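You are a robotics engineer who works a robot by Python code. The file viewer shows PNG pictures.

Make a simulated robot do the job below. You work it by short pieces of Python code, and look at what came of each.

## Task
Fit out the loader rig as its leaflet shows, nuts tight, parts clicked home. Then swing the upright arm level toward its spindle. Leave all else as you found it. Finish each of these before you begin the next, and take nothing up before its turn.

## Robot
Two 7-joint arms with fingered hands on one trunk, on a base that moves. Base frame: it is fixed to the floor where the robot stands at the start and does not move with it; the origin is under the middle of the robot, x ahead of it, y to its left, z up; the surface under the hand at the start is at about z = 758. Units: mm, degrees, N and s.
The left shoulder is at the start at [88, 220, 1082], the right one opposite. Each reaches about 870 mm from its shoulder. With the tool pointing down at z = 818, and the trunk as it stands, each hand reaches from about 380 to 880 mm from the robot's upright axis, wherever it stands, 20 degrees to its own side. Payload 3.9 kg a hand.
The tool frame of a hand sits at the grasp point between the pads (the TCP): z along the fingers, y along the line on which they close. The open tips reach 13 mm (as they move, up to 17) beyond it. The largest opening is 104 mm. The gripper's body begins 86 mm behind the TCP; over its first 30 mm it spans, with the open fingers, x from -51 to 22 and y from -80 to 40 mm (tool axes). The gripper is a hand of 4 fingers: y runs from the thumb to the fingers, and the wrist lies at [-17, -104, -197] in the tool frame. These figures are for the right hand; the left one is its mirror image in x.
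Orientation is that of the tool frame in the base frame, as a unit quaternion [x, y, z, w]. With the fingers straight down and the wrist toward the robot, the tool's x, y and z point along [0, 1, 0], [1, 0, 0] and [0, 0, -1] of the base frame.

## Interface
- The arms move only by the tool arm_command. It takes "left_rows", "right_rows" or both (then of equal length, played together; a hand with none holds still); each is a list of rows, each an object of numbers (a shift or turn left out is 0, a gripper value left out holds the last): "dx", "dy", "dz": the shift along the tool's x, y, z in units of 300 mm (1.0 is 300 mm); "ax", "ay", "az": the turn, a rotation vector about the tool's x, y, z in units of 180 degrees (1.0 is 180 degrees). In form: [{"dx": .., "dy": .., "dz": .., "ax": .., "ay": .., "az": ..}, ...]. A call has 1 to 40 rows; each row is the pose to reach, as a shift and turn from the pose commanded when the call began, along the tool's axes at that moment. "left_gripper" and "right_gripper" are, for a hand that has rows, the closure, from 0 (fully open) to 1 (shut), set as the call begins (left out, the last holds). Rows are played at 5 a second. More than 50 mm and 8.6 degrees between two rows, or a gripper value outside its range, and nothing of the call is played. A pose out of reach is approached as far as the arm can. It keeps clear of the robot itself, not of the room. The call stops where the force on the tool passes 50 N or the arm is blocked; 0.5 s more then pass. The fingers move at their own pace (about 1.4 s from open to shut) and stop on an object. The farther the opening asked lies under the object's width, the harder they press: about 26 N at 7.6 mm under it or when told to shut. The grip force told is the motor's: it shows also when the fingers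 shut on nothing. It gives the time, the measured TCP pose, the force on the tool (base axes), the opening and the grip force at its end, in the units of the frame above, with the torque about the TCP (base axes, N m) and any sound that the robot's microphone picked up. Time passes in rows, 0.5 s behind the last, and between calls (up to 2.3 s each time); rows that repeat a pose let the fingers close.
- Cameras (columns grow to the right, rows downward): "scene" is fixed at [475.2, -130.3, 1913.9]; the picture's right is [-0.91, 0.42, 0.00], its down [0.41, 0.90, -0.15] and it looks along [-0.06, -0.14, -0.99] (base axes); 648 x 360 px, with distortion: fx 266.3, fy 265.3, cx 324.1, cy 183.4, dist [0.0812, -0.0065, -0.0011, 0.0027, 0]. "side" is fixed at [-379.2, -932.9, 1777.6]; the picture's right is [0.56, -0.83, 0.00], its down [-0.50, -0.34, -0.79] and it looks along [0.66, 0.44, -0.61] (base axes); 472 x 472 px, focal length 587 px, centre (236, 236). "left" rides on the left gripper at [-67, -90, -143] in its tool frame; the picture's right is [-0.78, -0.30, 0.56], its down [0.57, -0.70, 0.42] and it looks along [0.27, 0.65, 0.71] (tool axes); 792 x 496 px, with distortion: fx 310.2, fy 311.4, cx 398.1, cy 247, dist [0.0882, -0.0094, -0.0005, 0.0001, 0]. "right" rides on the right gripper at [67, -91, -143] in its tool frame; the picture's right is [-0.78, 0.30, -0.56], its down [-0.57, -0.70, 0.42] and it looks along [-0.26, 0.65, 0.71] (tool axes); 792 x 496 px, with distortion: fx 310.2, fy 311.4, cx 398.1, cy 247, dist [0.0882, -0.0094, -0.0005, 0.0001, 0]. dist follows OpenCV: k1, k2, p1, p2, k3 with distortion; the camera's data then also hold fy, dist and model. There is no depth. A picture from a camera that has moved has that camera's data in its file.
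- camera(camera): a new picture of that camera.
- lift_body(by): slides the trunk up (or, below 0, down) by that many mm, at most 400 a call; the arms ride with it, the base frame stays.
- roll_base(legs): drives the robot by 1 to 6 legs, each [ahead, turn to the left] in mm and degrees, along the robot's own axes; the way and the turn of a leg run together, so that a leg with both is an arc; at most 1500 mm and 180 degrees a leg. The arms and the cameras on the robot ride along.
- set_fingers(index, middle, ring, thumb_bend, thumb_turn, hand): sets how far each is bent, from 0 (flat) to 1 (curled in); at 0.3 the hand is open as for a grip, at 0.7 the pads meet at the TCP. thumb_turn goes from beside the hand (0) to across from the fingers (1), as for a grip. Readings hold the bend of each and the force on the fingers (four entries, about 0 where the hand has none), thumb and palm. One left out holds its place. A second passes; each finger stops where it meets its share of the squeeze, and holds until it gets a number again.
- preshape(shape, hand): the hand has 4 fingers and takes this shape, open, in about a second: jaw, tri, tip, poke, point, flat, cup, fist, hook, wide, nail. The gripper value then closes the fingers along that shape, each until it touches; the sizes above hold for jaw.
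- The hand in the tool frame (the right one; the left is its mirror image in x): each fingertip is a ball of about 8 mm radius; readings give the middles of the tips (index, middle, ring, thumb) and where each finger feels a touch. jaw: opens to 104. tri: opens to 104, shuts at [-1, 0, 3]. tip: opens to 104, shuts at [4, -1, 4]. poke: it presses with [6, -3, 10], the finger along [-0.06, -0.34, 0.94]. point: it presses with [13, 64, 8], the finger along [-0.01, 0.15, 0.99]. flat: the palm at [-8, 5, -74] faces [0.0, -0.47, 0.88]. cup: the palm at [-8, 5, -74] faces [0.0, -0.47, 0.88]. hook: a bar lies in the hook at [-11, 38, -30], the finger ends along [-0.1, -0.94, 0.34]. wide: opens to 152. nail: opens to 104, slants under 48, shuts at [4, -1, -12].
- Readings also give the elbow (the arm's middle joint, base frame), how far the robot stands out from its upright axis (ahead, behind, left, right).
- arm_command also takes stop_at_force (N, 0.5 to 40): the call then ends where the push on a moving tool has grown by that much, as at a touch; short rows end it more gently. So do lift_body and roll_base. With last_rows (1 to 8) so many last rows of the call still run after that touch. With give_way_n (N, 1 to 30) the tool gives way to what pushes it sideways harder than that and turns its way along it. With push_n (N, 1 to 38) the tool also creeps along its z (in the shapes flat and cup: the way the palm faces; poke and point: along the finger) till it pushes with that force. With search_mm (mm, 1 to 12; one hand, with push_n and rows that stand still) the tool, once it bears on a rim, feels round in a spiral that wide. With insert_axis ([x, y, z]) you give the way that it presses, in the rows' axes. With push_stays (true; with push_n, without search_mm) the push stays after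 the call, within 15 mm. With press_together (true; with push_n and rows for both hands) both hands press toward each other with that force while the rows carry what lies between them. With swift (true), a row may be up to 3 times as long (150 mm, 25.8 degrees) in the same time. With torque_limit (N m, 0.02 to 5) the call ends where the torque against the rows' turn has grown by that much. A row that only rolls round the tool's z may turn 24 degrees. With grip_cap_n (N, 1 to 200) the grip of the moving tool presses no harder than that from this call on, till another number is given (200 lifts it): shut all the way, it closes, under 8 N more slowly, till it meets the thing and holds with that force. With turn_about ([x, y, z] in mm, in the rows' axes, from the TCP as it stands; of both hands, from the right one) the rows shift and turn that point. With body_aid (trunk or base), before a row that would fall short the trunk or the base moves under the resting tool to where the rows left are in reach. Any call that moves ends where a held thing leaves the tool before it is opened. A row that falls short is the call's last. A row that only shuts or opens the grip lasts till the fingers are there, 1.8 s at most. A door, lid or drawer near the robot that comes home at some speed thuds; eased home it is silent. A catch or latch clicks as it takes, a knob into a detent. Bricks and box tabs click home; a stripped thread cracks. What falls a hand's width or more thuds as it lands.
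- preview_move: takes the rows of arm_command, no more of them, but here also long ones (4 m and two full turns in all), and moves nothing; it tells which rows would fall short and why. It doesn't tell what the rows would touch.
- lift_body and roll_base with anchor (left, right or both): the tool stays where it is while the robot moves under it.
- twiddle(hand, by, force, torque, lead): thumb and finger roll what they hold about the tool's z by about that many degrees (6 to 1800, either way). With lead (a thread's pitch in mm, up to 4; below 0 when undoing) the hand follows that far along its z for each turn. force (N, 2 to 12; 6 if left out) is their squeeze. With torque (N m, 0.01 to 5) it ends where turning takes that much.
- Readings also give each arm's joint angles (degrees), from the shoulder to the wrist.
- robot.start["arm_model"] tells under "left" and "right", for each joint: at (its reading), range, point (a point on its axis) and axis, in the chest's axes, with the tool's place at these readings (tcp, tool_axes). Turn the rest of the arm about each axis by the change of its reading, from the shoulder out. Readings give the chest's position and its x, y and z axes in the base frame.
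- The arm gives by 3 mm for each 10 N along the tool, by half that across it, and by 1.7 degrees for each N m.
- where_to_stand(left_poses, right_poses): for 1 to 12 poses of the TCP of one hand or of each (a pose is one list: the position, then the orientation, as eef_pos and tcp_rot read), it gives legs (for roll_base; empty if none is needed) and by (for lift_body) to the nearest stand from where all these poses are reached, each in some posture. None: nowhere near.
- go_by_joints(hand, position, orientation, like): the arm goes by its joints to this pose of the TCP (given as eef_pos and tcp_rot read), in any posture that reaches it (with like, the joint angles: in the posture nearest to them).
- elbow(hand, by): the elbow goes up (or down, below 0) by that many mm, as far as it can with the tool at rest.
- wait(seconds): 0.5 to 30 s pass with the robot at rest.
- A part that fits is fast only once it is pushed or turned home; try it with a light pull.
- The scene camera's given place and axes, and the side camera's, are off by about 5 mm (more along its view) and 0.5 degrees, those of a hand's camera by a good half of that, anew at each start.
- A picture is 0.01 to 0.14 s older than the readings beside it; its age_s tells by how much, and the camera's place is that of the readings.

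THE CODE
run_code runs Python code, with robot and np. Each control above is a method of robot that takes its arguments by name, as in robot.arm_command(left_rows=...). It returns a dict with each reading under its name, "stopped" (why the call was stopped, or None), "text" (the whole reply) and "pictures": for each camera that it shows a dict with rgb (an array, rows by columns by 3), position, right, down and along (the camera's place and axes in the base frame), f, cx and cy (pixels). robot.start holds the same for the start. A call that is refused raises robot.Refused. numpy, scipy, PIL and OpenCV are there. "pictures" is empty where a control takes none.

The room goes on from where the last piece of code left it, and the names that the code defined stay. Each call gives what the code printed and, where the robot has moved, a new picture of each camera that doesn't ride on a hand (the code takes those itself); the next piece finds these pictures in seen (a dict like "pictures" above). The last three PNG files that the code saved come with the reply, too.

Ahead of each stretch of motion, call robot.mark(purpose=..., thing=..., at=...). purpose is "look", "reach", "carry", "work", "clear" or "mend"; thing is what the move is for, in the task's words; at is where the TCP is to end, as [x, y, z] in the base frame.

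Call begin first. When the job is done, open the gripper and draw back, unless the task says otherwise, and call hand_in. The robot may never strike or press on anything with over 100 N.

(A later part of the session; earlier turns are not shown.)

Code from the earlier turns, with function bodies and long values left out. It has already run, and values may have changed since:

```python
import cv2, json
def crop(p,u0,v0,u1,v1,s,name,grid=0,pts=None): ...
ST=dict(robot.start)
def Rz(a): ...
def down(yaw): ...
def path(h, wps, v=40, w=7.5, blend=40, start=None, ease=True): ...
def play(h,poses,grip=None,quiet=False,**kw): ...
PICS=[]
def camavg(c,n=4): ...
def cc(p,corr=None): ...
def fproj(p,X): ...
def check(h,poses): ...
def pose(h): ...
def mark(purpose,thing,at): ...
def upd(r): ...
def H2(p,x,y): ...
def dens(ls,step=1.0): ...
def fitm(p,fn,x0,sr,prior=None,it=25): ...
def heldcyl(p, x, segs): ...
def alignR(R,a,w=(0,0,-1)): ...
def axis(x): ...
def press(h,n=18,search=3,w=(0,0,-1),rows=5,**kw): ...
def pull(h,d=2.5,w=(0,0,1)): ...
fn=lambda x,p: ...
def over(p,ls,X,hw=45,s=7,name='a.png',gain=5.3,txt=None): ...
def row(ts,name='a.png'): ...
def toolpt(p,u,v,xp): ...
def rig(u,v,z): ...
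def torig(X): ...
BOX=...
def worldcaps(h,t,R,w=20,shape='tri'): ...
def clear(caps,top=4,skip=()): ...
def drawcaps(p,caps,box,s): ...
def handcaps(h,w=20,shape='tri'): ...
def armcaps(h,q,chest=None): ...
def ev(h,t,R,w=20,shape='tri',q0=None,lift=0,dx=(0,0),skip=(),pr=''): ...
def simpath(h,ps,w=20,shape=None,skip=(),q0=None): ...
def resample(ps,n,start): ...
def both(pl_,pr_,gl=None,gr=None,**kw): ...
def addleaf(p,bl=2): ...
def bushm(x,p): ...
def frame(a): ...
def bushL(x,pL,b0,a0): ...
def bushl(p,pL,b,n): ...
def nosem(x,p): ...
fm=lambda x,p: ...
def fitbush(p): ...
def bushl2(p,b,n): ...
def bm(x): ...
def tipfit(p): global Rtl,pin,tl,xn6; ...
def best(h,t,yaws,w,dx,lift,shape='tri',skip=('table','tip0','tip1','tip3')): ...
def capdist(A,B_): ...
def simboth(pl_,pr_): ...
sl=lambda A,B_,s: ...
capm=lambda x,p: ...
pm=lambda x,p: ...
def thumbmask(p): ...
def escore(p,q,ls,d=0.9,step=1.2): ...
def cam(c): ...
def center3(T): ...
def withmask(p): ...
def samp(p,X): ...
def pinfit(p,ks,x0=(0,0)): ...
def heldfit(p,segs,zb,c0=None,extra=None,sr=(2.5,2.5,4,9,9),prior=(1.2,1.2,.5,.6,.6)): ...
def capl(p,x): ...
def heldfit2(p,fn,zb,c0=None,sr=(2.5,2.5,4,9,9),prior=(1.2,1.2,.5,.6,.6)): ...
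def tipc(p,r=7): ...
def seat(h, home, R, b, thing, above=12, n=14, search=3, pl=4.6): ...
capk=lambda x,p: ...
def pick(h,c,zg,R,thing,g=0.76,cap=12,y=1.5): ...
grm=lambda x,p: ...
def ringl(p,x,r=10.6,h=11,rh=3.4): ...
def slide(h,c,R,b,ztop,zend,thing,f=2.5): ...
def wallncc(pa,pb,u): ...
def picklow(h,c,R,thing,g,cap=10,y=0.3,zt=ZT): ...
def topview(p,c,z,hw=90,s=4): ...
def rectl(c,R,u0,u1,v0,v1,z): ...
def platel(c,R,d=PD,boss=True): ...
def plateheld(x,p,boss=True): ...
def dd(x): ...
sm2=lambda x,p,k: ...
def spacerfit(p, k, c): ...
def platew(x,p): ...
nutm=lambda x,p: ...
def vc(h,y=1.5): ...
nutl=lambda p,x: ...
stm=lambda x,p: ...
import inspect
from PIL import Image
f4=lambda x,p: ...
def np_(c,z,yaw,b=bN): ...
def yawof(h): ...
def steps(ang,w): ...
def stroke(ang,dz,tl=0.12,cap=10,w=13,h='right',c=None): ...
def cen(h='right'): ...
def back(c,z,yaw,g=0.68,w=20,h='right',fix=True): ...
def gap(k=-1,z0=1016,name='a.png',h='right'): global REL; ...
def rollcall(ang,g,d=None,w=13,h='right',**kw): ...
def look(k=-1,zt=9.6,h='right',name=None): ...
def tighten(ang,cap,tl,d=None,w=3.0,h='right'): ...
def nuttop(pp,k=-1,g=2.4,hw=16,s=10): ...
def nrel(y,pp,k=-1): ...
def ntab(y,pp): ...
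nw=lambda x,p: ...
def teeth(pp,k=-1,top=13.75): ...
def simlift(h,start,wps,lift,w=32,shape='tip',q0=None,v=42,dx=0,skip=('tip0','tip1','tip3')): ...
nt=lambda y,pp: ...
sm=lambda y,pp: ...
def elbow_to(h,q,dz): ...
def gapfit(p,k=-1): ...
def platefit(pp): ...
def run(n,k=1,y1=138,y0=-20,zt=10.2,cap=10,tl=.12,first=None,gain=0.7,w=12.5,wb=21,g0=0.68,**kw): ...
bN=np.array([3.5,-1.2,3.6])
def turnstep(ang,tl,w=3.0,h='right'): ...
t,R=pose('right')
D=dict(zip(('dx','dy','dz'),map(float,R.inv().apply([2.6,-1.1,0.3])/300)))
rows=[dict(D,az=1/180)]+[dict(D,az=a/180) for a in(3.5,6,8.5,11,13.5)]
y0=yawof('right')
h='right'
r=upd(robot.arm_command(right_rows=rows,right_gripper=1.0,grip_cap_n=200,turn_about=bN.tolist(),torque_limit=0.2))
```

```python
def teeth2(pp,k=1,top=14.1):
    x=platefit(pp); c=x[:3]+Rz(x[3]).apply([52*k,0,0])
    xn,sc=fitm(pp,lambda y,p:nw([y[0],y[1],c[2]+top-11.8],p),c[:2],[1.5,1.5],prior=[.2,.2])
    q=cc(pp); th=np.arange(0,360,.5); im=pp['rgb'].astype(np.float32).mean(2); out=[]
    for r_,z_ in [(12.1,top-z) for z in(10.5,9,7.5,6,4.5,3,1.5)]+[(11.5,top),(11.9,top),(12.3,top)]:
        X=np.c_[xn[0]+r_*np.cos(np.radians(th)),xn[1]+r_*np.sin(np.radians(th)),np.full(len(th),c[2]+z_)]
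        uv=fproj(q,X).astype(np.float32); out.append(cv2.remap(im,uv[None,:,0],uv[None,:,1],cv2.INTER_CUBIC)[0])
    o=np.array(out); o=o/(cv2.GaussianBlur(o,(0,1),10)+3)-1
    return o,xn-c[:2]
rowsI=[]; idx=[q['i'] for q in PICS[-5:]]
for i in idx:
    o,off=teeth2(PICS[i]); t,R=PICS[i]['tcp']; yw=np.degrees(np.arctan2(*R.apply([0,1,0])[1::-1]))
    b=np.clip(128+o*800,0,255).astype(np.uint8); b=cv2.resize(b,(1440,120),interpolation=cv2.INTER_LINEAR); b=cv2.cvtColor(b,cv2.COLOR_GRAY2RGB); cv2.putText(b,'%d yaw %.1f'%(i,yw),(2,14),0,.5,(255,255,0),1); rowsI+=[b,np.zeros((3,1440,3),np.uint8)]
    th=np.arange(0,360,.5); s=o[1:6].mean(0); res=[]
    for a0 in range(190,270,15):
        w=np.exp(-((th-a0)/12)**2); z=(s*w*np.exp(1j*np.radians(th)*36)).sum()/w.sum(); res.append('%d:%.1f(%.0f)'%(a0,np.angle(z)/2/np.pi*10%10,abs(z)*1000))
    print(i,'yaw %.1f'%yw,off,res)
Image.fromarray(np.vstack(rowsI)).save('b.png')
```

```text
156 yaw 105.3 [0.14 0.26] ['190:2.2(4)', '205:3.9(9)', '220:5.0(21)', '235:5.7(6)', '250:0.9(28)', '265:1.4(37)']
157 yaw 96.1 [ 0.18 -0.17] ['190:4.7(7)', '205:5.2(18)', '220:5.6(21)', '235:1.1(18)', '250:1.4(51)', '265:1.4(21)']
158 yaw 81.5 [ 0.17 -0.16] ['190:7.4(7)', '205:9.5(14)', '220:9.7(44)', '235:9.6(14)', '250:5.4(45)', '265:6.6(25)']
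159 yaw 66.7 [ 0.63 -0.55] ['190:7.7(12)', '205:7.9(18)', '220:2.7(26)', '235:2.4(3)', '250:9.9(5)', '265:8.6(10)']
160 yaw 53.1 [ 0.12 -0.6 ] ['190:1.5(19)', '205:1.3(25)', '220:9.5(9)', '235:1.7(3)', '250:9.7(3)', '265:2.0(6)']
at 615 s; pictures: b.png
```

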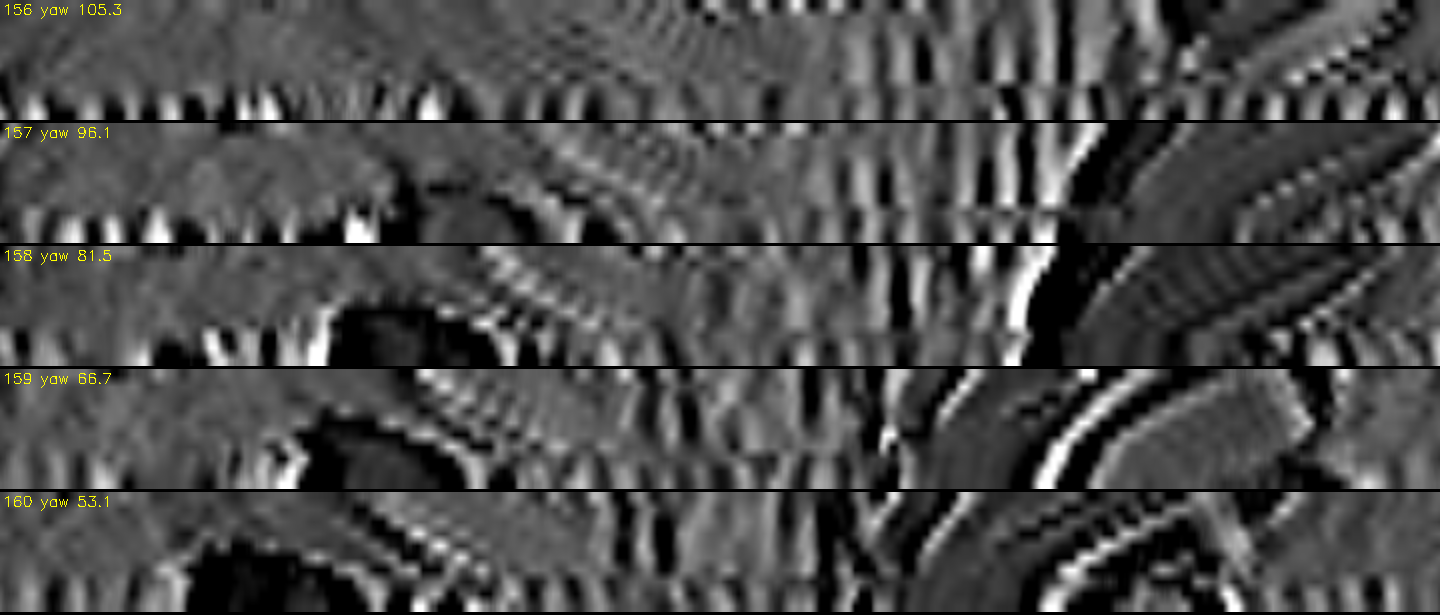

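```python
def knurl(pp,k=1,top=14.1,xn=None):
    x=platefit(pp); c=x[:3]+Rz(x[3]).apply([52*k,0,0]); t,R=pp['tcp']
    xn,sc=fitm(pp,lambda y,p:nw([y[0],y[1],c[2]+top-11.8],p),c[:2],[1.5,1.5],prior=[.2,.2])
    q=cc(pp); th=np.arange(0,360,.5); im=pp['rgb'].astype(np.float32).mean(2); out=[]
    for r_,z_ in [(12.1,top-z) for z in(10.5,9,7.5,6,4.5,3,1.5)]+[(11.5,top),(11.9,top),(12.3,top)]:
        X=np.c_[xn[0]+r_*np.cos(np.radians(th)),xn[1]+r_*np.sin(np.radians(th)),np.full(len(th),c[2]+z_)]
        uv=fproj(q,X).astype(np.float32); out.append(cv2.remap(im,uv[None,:,0],uv[None,:,1],cv2.INTER_CUBIC)[0])
    o=np.array(out); return o/(cv2.GaussianBlur(o,(0,1),10)+3)-1
KS=[camavg('right',10)]
for i in range(2):
    r=turnstep(4,0.3,w=2); KS.append(camavg('right',10))
def showk(KS,k=1,a0=130,a1=230):
    rowsI=[]
    for pp in KS:
        o=knurl(pp,k); t,R=pp['tcp']; yw=np.degrees(np.arctan2(*R.apply([0,1,0])[1::-1]))
        b=np.clip(128+o*800,0,255).astype(np.uint8); b=cv2.resize(b,(1440,120),interpolation=cv2.INTER_LINEAR); b=cv2.cvtColor(b,cv2.COLOR_GRAY2RGB); cv2.putText(b,'%d yaw %.1f'%(pp['i'],yw),(2,14),0,.5,(255,255,0),1); rowsI+=[b,np.zeros((3,1440,3),np.uint8)]
        th=np.arange(0,360,.5); s=o[1:6].mean(0); res=[]
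        for a in range(a0,a1,15):
            w=np.exp(-((th-a)/12)**2); z=(s*w*np.exp(1j*np.radians(th)*36)).sum()/w.sum(); res.append('%d:%.1f(%.0f)'%(a,np.angle(z)/2/np.pi*10%10,abs(z)*1000))
        print('yaw %.1f'%yw,res)
    Image.fromarray(np.vstack(rowsI)).save('b.png')
showk(KS)
Image.fromarray(np.hstack([over(pp,[],pp['tcp'][0],hw=38,s=7,name=None) for pp in KS])).save('a.png')
```

```text
turned 4.0 F [-6.4, 4.3, -0.4] M [0.06, -0.01, 0.13] w 18.5 ff [25.7, 0.0, 0.0, 0.0, 24.4, 0.1] [8.5, 15.2, 3.1] [-1.3, -16.7, 1.8] None
turned 4.0 F [-7.7, 3.9, -0.1] M [0.06, -0.02, 0.18] w 18.4 ff [26.4, 0.0, 0.1, 0.0, 24.9, 0.0] [8.5, 15.2, 3.1] [-2.3, -16.4, 2.0] None
yaw 53.1 ['130:0.9(1)', '145:0.3(17)', '160:0.8(39)', '175:1.8(17)', '190:1.5(18)', '205:1.4(26)', '220:10.0(9)']
yaw 49.1 ['130:9.7(3)', '145:0.7(13)', '160:1.4(22)', '175:2.8(9)', '190:1.8(13)', '205:2.7(12)', '220:4.8(13)']
yaw 45.1 ['130:1.6(4)', '145:1.5(14)', '160:1.8(13)', '175:5.6(10)', '190:1.7(19)', '205:2.9(6)', '220:6.2(23)']
at 616 s; pictures: scene, side, b.png, a.png
```

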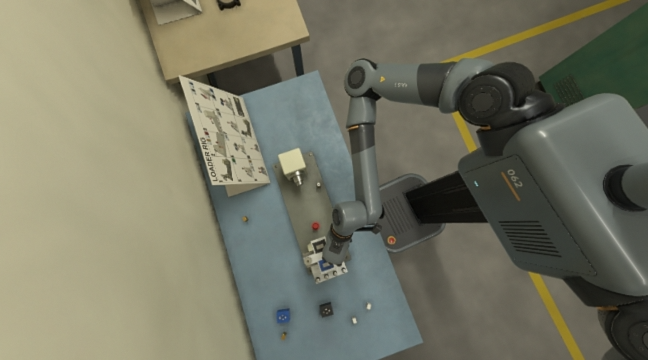

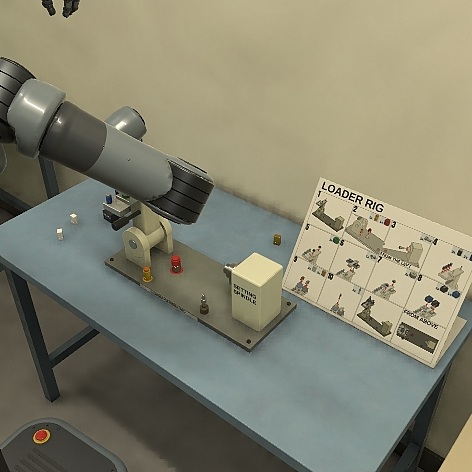

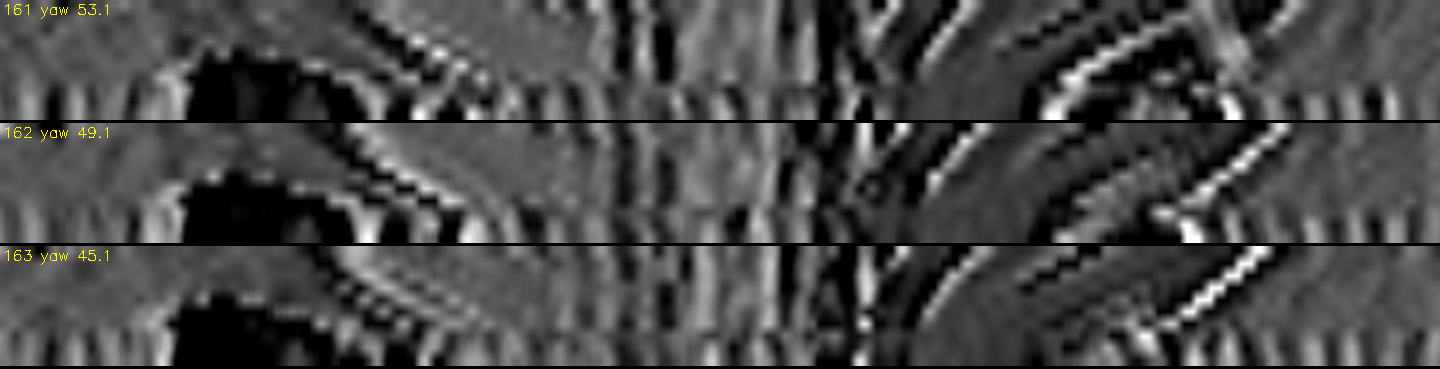

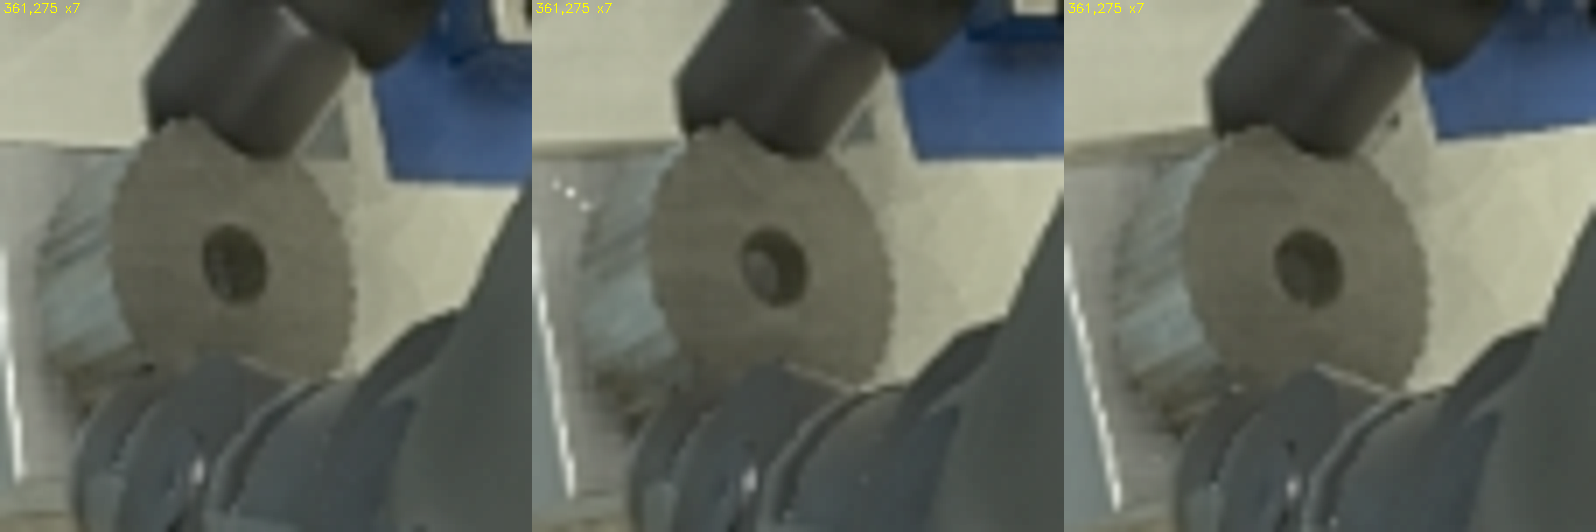

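```python
for i in range(3):
    r=turnstep(4,0.3,w=2); KS.append(camavg('right',10))
    if np.hypot(*ST['right_force'][:2])>13 or ST['right_moment'][2]>0.36: break
showk(KS)
```

```text
turned 3.8 F [-7.1, 3.6, 0.5] M [0.05, 0.03, 0.2] w 18.3 ff [27.4, 0.1, 0.0, 0.0, 26.2, 0.0] [8.5, 15.2, 3.1] [-2.8, -17.3, 2.2] None
turned 3.8 F [-6.1, 4.6, -0.3] M [0.04, -0.01, 0.31] w 18.3 ff [28.5, 0.1, 0.0, 0.0, 26.4, 0.0] [8.5, 15.2, 3.1] [-2.8, -17.3, 2.2] None
turned 4.6 F [-0.8, -1.4, -0.1] M [0.02, -0.01, 0.09] w 17.7 ff [21.3, 0.0, 0.0, 0.1, 23.7, 0.1] [7.8, 14.3, 3.3] [2.0, -17.1, 2.2] None
yaw 53.1 ['130:0.9(1)', '145:0.3(17)', '160:0.8(39)', '175:1.8(17)', '190:1.5(18)', '205:1.4(26)', '220:10.0(9)']
yaw 49.1 ['130:9.7(3)', '145:0.7(13)', '160:1.4(22)', '175:2.8(9)', '190:1.8(13)', '205:2.7(12)', '220:4.8(13)']
yaw 45.1 ['130:1.6(4)', '145:1.5(14)', '160:1.8(13)', '175:5.6(10)', '190:1.7(19)', '205:2.9(6)', '220:6.2(23)']
yaw 41.3 ['130:1.5(7)', '145:1.0(16)', '160:1.4(18)', '175:5.2(13)', '190:1.5(9)', '205:3.8(12)', '220:4.7(18)']
yaw 37.4 ['130:6.8(6)', '145:7.2(16)', '160:8.2(18)', '175:1.0(6)', '190:8.3(30)', '205:10.0(21)', '220:1.7(13)']
yaw 32.9 ['130:6.6(4)', '145:4.7(18)', '160:5.3(18)', '175:5.3(18)', '190:5.6(49)', '205:7.0(18)', '220:9.3(8)']
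at 619 s; pictures: scene, side, b.png
```

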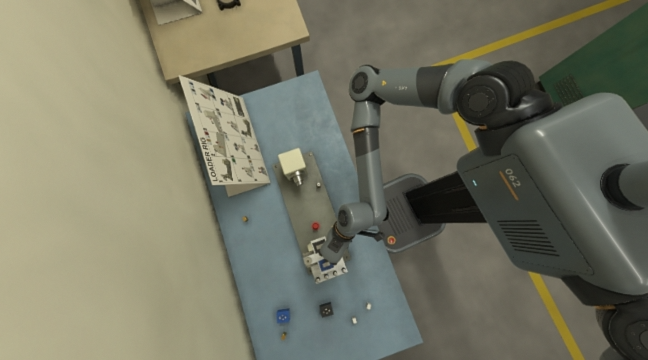

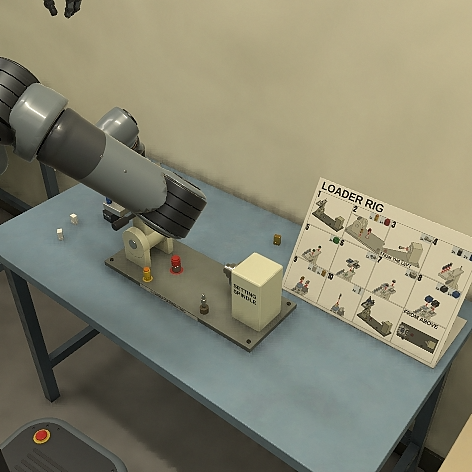

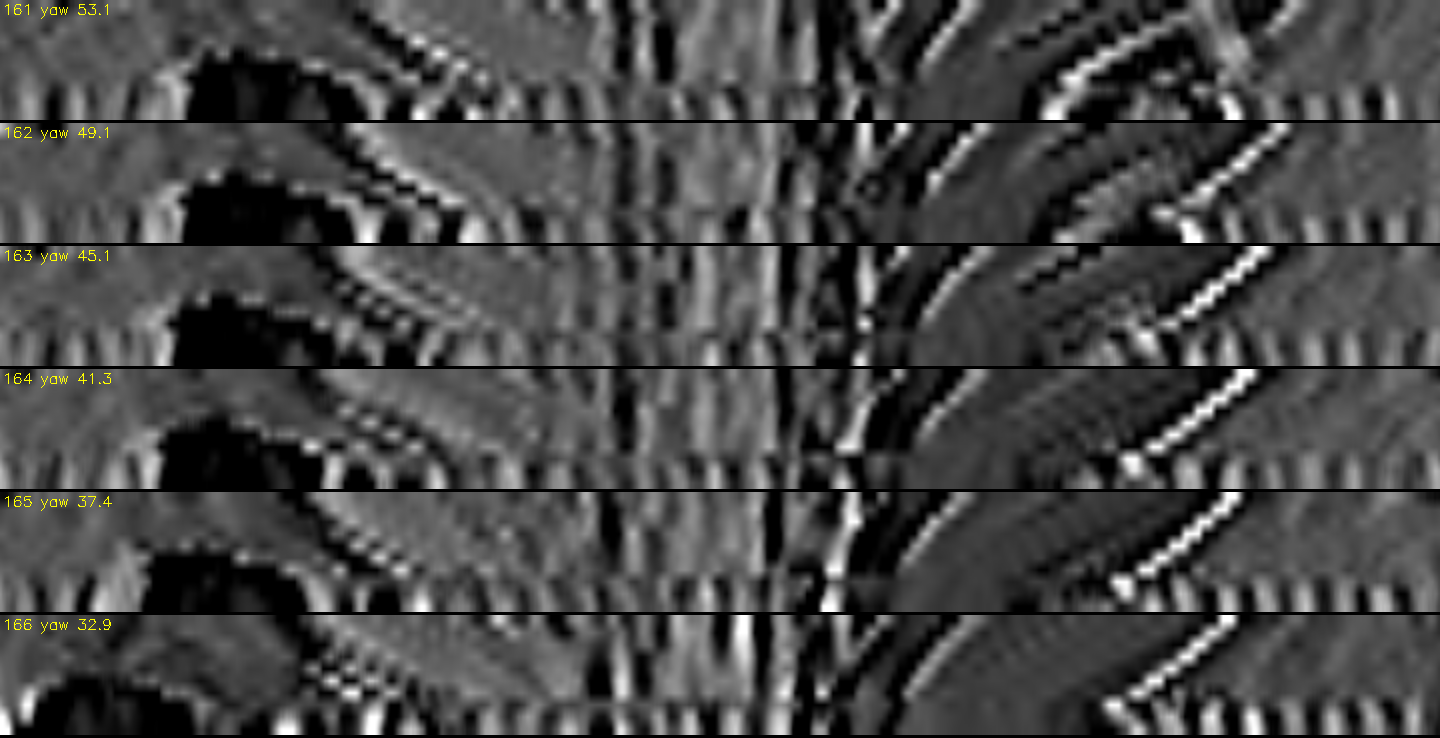

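```python
t,R=pose('right'); x=platefit(KS[-1]); cF=(x[:3]+Rz(x[3]).apply([-52,0,0])); print(x,cF)
cF=np.array([570.6,-50.9,1011.8])
a=np_(cF,cF[2]+30,106,bN)
mark('reach','first knurled nut',np_(cF,cF[2]+9.5,106,bN)[0])
ps=[(t,R)]+path('right',[(t+[0,0,24],R),(0.5*(t+a[0])+[0,0,22],down(70)),a],v=22,w=8,blend=12)
simpath('right',ps,35,'tip',skip=('tip0','tip1','tip3')); assert check('right',ps)
r=play('right',ps,grip=0.67); print(ST['right_joint angles'])
g,rel=look(-1,zt=9.5)
t,R=pose('right')
r=play('right',[(t+[rel[0]*.8,rel[1]*.8,-4],R),(t+[rel[0],rel[1],-12],R),(t+[rel[0],rel[1],rel[2]+2],R),(t+rel,R)])
g,rel=look(-1,zt=9.5,name='a.png')
```

```text
[ 517.85  -45.18 1011.71  175.02] [ 569.65  -49.69 1011.71]
sim right 13 rows [(11, 'f0', 'boss', 0), (14, 'f0', 'pads', 0), (32, 'f0', 'stud2', 12)] margin 21 [56, 37, -59, 77, 100, -69, -68]
right pos [ 573.54  -48.86 1044.71] z [0.001, -0.0, -1.0] yaw 105.6 F [-0.2, -0.2, -0.1] w 35.6 gf 0.1 t 623.2
[58.3, 38.4, -62.9, 77.1, 103.9, -66.1, -67.8]
   gap 2.75 (9.8) plate [ 519.81  -46.51 1010.93  175.11] needs [  1.12   0.01 -20.68]
right pos [ 573.54  -48.15 1024.74] z [-0.001, -0.001, -1.0] yaw 105.5 F [0.1, 0.4, -0.2] w 35.6 gf 0.0 t 624.3
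   gap 2.30 (11.1) plate [ 519.24  -46.1  1011.75  174.6 ] needs [ 0.53 -0.75  0.1 ]
at 624 s; pictures: scene, side, a.png
```

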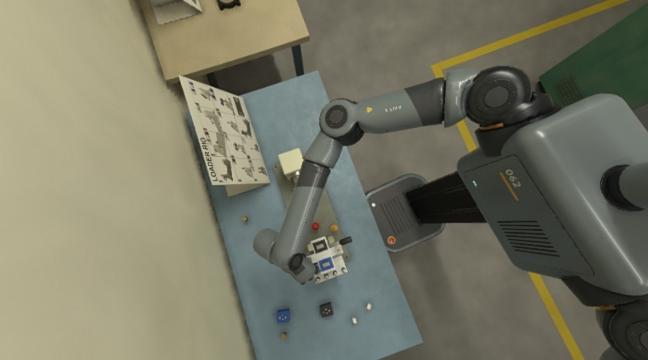

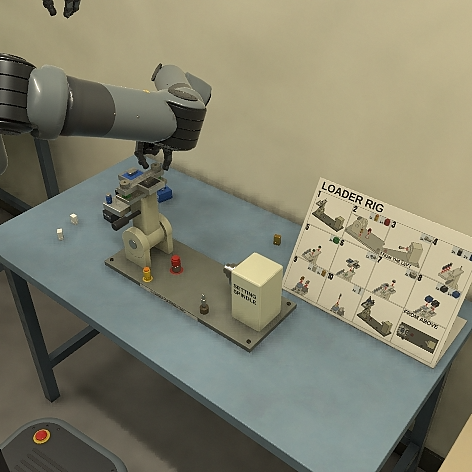

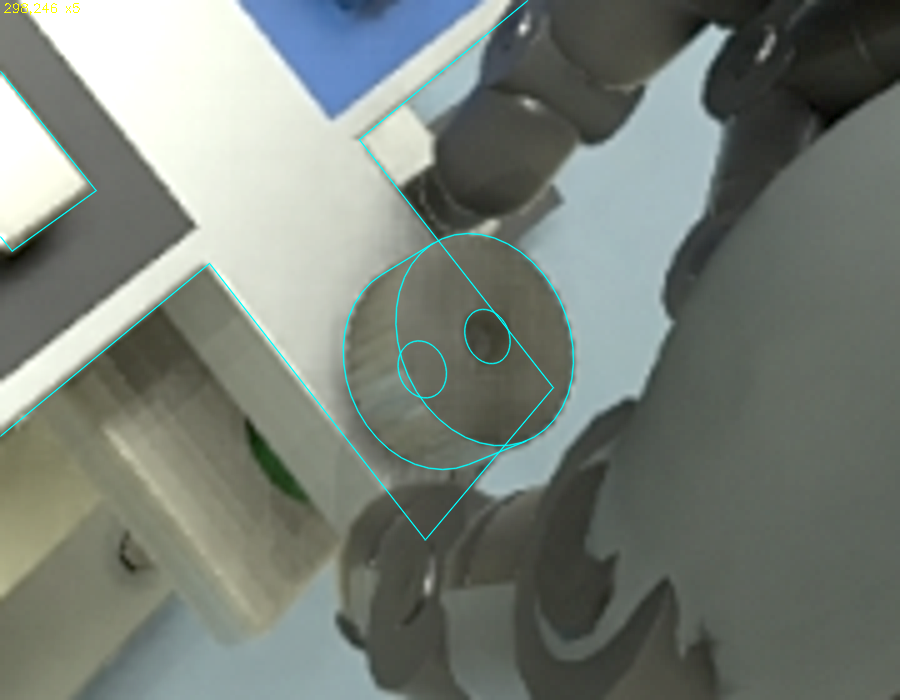

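```python
t,R=pose('right'); mark('work','first knurled nut',t)
D=dict(zip(('dx','dy','dz'),map(float,R.inv().apply([0.8,-0.6,0])/300)))
r=upd(robot.arm_command(right_rows=[D]*4,right_gripper=1.0,grip_cap_n=200)); print(ST['right_finger forces'],ST['right_force'],ST['right_moment'])
KS=[camavg('right',6)]
for a_ in (8,6,4,4,4,4,4):
    r=turnstep(a_,0.36,w=2); KS.append(camavg('right',6))
    if np.hypot(*ST['right_force'][:2])>12 or ST['right_moment'][2]>0.30 or r['stopped']: break
showk(KS,-1,190,290)
```

```text
[20.8, 0.1, 0.0, 0.0, 20.2, 0.0] [-2.9, -1.3, 0.6] [0.02, 0.01, -0.04]
turned 7.6 F [-3.3, 0.0, 0.0] M [0.04, 0.01, 0.12] w 18.7 ff [25.7, 0.0, 0.0, 0.0, 24.2, 0.0] [7.9, 16.2, 2.5] [-4.6, -17.4, 1.6] None
turned 5.9 F [-6.4, -1.1, 0.4] M [0.01, 0.09, 0.16] w 18.7 ff [26.0, 0.1, 0.1, 0.1, 23.6, 0.0] [7.6, 14.4, 2.2] [-1.9, -16.5, 2.8] None
turned 3.6 F [-4.8, -1.2, 0.1] M [0.02, 0.05, 0.24] w 18.4 ff [27.5, 0.0, 0.1, 0.0, 25.2, 0.0] [7.6, 14.4, 2.2] [-1.9, -16.5, 2.8] None
turned 4.5 F [-2.3, 0.1, 0.4] M [0.02, 0.02, 0.1] w 18.5 ff [25.9, 0.0, 0.0, 0.0, 26.0, 0.1] [7.6, 14.4, 2.2] [-1.8, -17.2, 2.5] None
turned 3.9 F [-2.3, 0.0, 0.6] M [0.01, 0.03, 0.19] w 18.4 ff [26.4, 0.1, 0.0, 0.0, 25.9, 0.0] [7.6, 14.4, 2.2] [-1.4, -17.2, 2.3] None
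turned 3.6 F [-2.0, 0.3, -0.2] M [0.02, 0.03, 0.26] w 18.4 ff [27.2, 0.0, 0.1, 0.1, 27.0, 0.0] [7.6, 14.4, 2.2] [-1.4, -17.2, 2.3] None
turned 4.3 F [-1.8, 0.8, 0.4] M [0.05, 0.04, 0.31] w 18.5 ff [28.9, 0.1, 0.0, 0.0, 27.4, 0.1] [7.6, 14.4, 2.2] [-1.4, -17.2, 2.3] None
yaw 105.6 ['190:3.3(12)', '205:3.4(11)', '220:5.7(15)', '235:6.4(17)', '250:2.9(10)', '265:2.5(52)', '280:2.7(42)']
yaw 98.0 ['190:2.0(7)', '205:3.2(5)', '220:5.3(20)', '235:5.5(18)', '250:1.6(22)', '265:1.7(56)', '280:2.6(26)']
yaw 92.1 ['190:1.8(12)', '205:3.2(9)', '220:5.0(14)', '235:3.8(10)', '250:5.0(30)', '265:5.8(27)', '280:7.2(4)']
yaw 88.5 ['190:3.1(9)', '205:3.9(6)', '220:1.6(13)', '235:1.6(28)', '250:0.9(39)', '265:0.1(11)', '280:9.8(8)']
yaw 84.0 ['190:2.1(8)', '205:2.4(5)', '220:2.7(7)', '235:1.9(12)', '250:0.7(25)', '265:1.1(7)', '280:1.4(3)']
yaw 80.2 ['190:3.0(9)', '205:4.1(8)', '220:4.2(11)', '235:3.7(8)', '250:9.5(15)', '265:0.2(6)', '280:2.4(4)']
yaw 76.6 ['190:3.1(5)', '205:3.8(7)', '220:4.3(11)', '235:3.3(16)', '250:5.5(19)', '265:0.2(3)', '280:0.9(3)']
yaw 72.3 ['190:0.9(10)', '205:4.0(14)', '220:4.4(36)', '235:3.8(42)', '250:4.4(42)', '265:7.0(3)', '280:8.9(1)']
at 631 s; pictures: scene, side, b.png
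```

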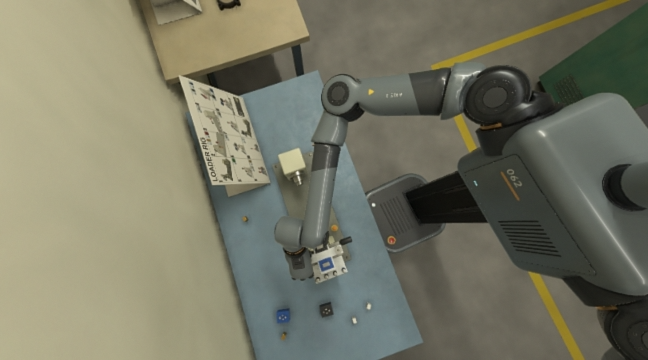

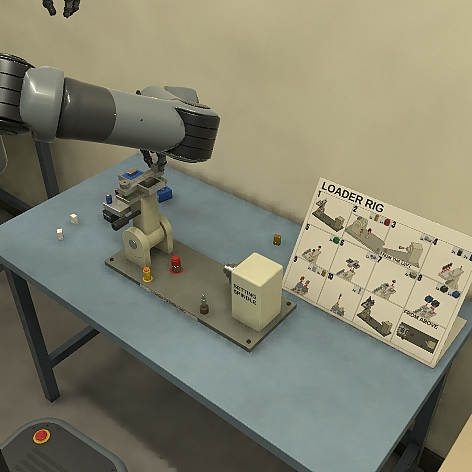

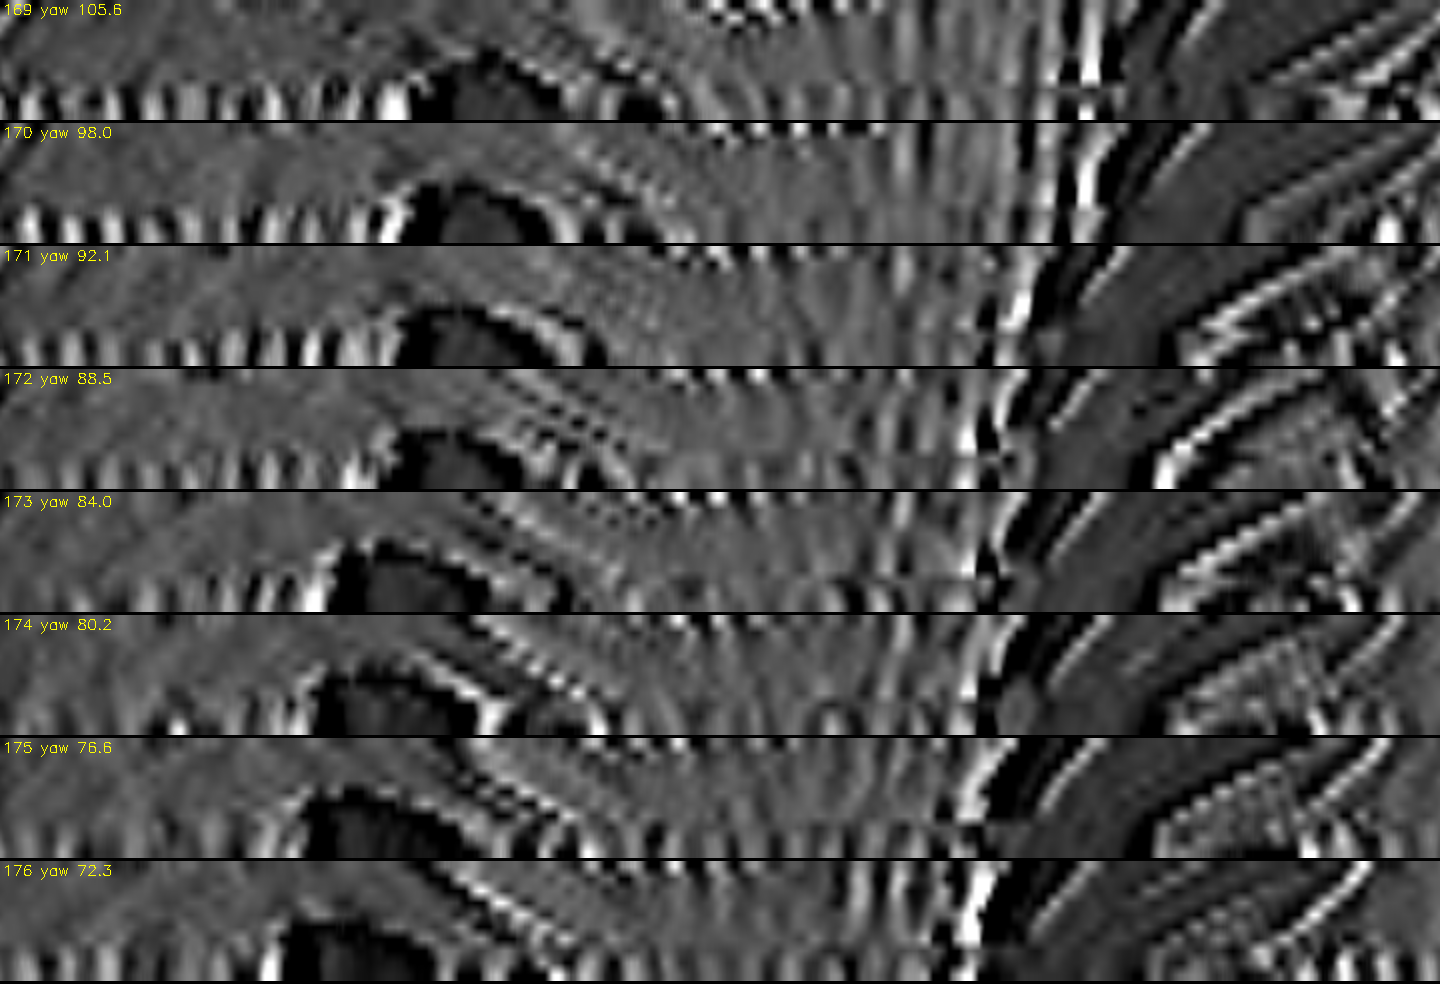

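```python
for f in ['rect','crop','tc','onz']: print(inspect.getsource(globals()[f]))
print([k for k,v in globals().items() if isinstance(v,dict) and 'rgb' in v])
Image.fromarray(np.vstack([np.hstack([PICS[i]['rgb'] for i in (0,4)]),np.hstack([PICS[i]['rgb'] for i in (7,8)])])).save('b.png')
```

```text
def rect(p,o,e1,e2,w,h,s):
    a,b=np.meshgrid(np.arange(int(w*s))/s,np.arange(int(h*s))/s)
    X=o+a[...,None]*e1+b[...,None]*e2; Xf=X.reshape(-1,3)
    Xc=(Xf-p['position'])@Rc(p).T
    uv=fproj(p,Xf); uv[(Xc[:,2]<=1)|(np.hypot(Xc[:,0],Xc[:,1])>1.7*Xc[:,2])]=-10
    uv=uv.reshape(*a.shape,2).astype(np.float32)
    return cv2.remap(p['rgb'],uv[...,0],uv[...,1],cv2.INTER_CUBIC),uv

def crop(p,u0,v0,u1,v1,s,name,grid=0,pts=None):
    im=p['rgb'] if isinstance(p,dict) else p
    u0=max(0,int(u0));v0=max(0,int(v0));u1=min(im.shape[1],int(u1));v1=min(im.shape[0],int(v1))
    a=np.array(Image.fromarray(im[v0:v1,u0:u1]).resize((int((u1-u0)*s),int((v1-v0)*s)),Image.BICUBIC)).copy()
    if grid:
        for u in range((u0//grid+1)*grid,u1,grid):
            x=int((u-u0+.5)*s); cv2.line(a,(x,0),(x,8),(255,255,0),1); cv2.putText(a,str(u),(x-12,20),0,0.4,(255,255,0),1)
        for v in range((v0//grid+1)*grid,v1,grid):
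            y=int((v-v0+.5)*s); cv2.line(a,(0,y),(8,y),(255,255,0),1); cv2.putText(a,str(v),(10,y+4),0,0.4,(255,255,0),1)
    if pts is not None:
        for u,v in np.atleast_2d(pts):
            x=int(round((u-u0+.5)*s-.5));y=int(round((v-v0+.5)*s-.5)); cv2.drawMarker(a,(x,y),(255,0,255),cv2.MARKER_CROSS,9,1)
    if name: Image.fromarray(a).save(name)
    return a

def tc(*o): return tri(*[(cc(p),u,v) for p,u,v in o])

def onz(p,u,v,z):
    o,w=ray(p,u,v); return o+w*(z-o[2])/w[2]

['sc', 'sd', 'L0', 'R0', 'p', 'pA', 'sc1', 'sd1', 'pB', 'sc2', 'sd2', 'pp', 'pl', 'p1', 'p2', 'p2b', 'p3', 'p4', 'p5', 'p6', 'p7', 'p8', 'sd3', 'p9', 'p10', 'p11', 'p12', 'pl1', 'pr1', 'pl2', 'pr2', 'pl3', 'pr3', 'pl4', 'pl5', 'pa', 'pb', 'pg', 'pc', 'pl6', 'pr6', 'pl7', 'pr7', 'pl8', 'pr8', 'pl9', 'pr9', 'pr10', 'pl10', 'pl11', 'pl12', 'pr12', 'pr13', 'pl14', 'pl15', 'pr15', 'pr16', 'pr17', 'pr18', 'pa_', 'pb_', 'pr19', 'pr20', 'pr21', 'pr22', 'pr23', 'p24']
at 631 s; pictures: b.png
```

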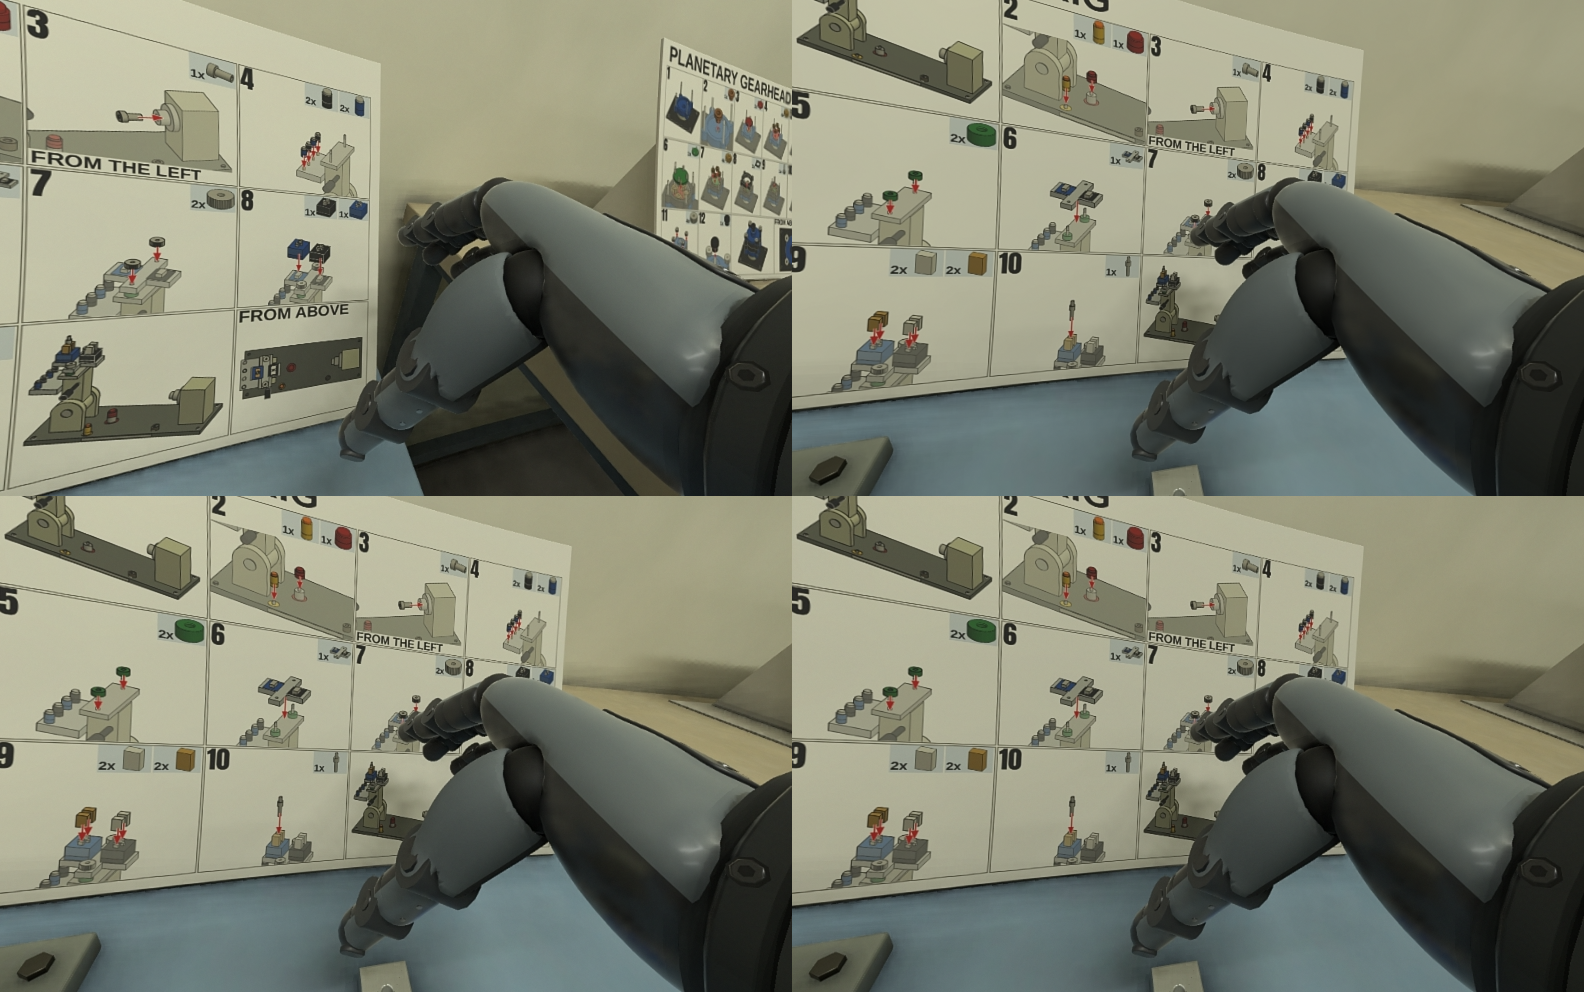

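```python
A=PICS[0]['rgb']; B=np.mean([PICS[i]['rgb'].astype(float) for i in (4,7,8,9)],0).astype(np.uint8)
def br(a,g=1.35): return np.clip(a.astype(float)*g,0,255).astype(np.uint8)
r1=np.hstack([crop(A,262,190,372,310,5,None),crop(A,20,320,130,440,5,None),crop(A,232,310,332,430,5,None)])
r2=np.hstack([crop(B,30,290,160,390,6,None),crop(B,240,285,330,385,6,None),np.zeros((600,280,3),np.uint8)])
Image.fromarray(br(np.vstack([r1,r2]))).save('a.png')
ims=[]
for X in ([772,124,765],[609,174,765]):
    row_=[]
    sc_=[]
    for pp in PICS:
        if pp['name'] not in('left','right'): continue
        q=cc(pp); d=np.array(X)-q['position']; z=d@q['along']
        if z<30: continue
        uv=fproj(q,np.array(X,float))[0]
        if 30<uv[0]<760 and 30<uv[1]<466 and np.linalg.norm(d)/z<1.7: sc_.append((round(np.linalg.norm(d)),pp['i'],pp['name'],uv.round().tolist()))
    print(X,sorted(sc_)[:12])
```

```text
[772, 124, 765] [(239, 73, 'left', [349.0, 431.0]), (320, 75, 'right', [391.0, 159.0]), (329, 24, 'right', [159.0, 38.0]), (406, 72, 'left', [442.0, 285.0]), (475, 74, 'left', [345.0, 407.0]), (481, 112, 'right', [126.0, 186.0]), (483, 113, 'right', [136.0, 187.0]), (484, 114, 'right', [136.0, 189.0]), (488, 116, 'right', [161.0, 179.0]), (489, 70, 'left', [340.0, 316.0]), (489, 118, 'right', [152.0, 177.0]), (491, 22, 'right', [346.0, 34.0])]
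[609, 174, 765] [(319, 75, 'right', [195.0, 30.0]), (341, 64, 'left', [386.0, 89.0]), (341, 66, 'left', [386.0, 89.0]), (344, 72, 'left', [592.0, 358.0]), (359, 62, 'left', [404.0, 125.0]), (410, 70, 'left', [380.0, 435.0]), (431, 68, 'left', [389.0, 431.0]), (438, 60, 'left', [456.0, 289.0]), (438, 77, 'left', [498.0, 329.0]), (439, 78, 'left', [498.0, 329.0]), (439, 131, 'right', [36.0, 275.0]), (447, 110, 'right', [70.0, 250.0])]
at 631 s; pictures: a.png
```

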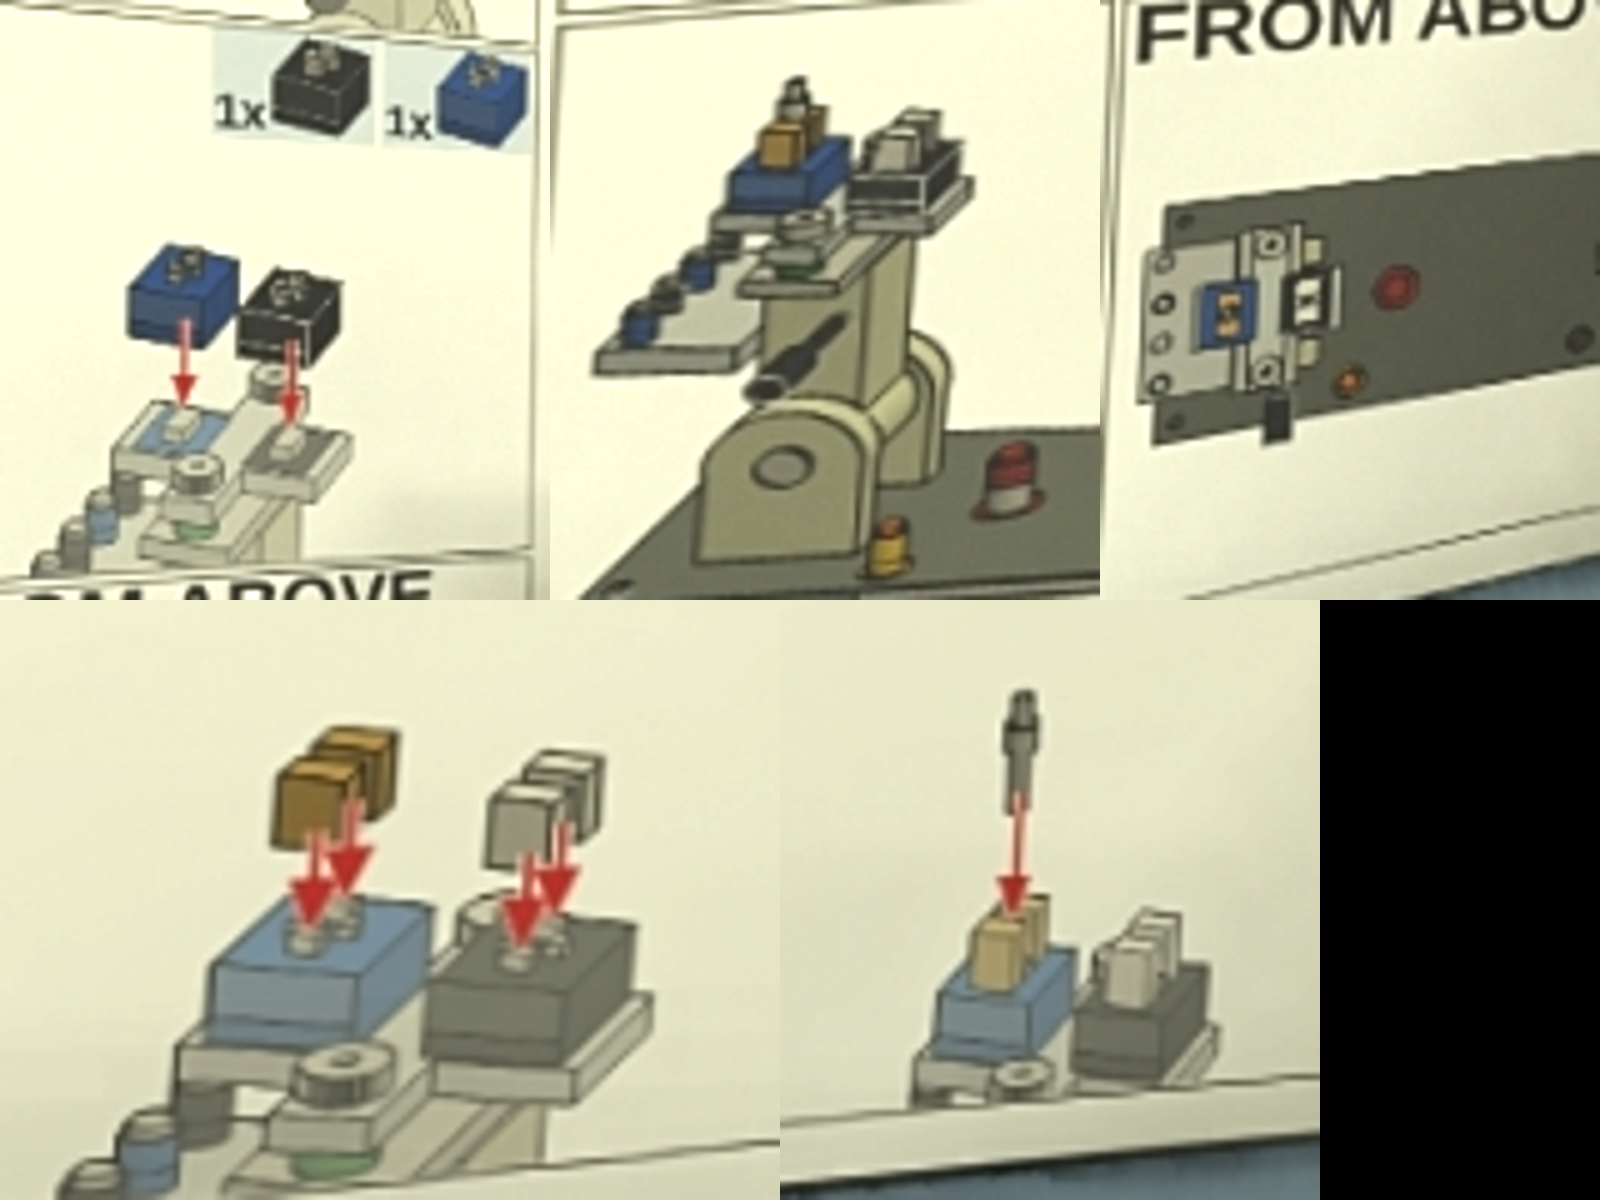

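```python
r1=[over(PICS[i],[],np.array([772,124,765.]),hw=(50,45),s=4,name=None) for i in (73,75,72,74)]
r2=[over(PICS[i],[],np.array([609,174,765.]),hw=(50,45),s=4,name=None) for i in (75,64,72,77)]
Image.fromarray(np.vstack([np.hstack(r1),np.hstack(r2)])).save('a.png')
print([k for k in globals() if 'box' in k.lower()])
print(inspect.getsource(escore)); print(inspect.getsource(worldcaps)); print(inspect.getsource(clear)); print(BOX)
```

```text
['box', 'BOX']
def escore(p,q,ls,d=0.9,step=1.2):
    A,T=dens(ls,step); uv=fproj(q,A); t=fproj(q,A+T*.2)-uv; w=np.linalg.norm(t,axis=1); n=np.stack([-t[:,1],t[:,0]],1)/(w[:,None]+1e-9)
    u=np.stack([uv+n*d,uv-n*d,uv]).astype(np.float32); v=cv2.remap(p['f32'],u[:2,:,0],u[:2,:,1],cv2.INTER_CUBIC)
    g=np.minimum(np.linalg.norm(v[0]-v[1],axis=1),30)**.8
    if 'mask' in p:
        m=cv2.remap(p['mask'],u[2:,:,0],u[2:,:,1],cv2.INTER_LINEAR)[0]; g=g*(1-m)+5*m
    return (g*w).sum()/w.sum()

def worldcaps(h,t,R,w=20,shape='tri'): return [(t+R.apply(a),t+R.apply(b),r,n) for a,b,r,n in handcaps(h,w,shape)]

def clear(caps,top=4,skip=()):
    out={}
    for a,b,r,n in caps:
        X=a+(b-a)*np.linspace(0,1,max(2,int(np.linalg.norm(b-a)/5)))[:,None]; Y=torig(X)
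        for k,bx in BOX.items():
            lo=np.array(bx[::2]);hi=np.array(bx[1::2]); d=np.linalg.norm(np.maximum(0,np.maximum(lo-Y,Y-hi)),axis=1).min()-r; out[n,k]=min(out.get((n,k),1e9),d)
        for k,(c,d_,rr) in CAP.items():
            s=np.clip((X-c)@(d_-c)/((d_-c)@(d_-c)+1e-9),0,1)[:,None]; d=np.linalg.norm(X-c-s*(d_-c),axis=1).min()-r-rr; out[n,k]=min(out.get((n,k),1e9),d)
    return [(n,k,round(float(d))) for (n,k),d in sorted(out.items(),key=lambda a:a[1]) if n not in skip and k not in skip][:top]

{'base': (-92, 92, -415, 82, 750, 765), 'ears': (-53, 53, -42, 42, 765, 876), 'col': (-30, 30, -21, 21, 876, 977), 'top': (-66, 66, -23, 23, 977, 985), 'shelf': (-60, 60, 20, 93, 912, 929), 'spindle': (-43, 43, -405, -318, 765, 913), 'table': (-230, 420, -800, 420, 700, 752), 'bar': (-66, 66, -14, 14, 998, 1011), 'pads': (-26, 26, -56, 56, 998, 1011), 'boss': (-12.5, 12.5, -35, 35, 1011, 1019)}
at 631 s; pictures: a.png
```

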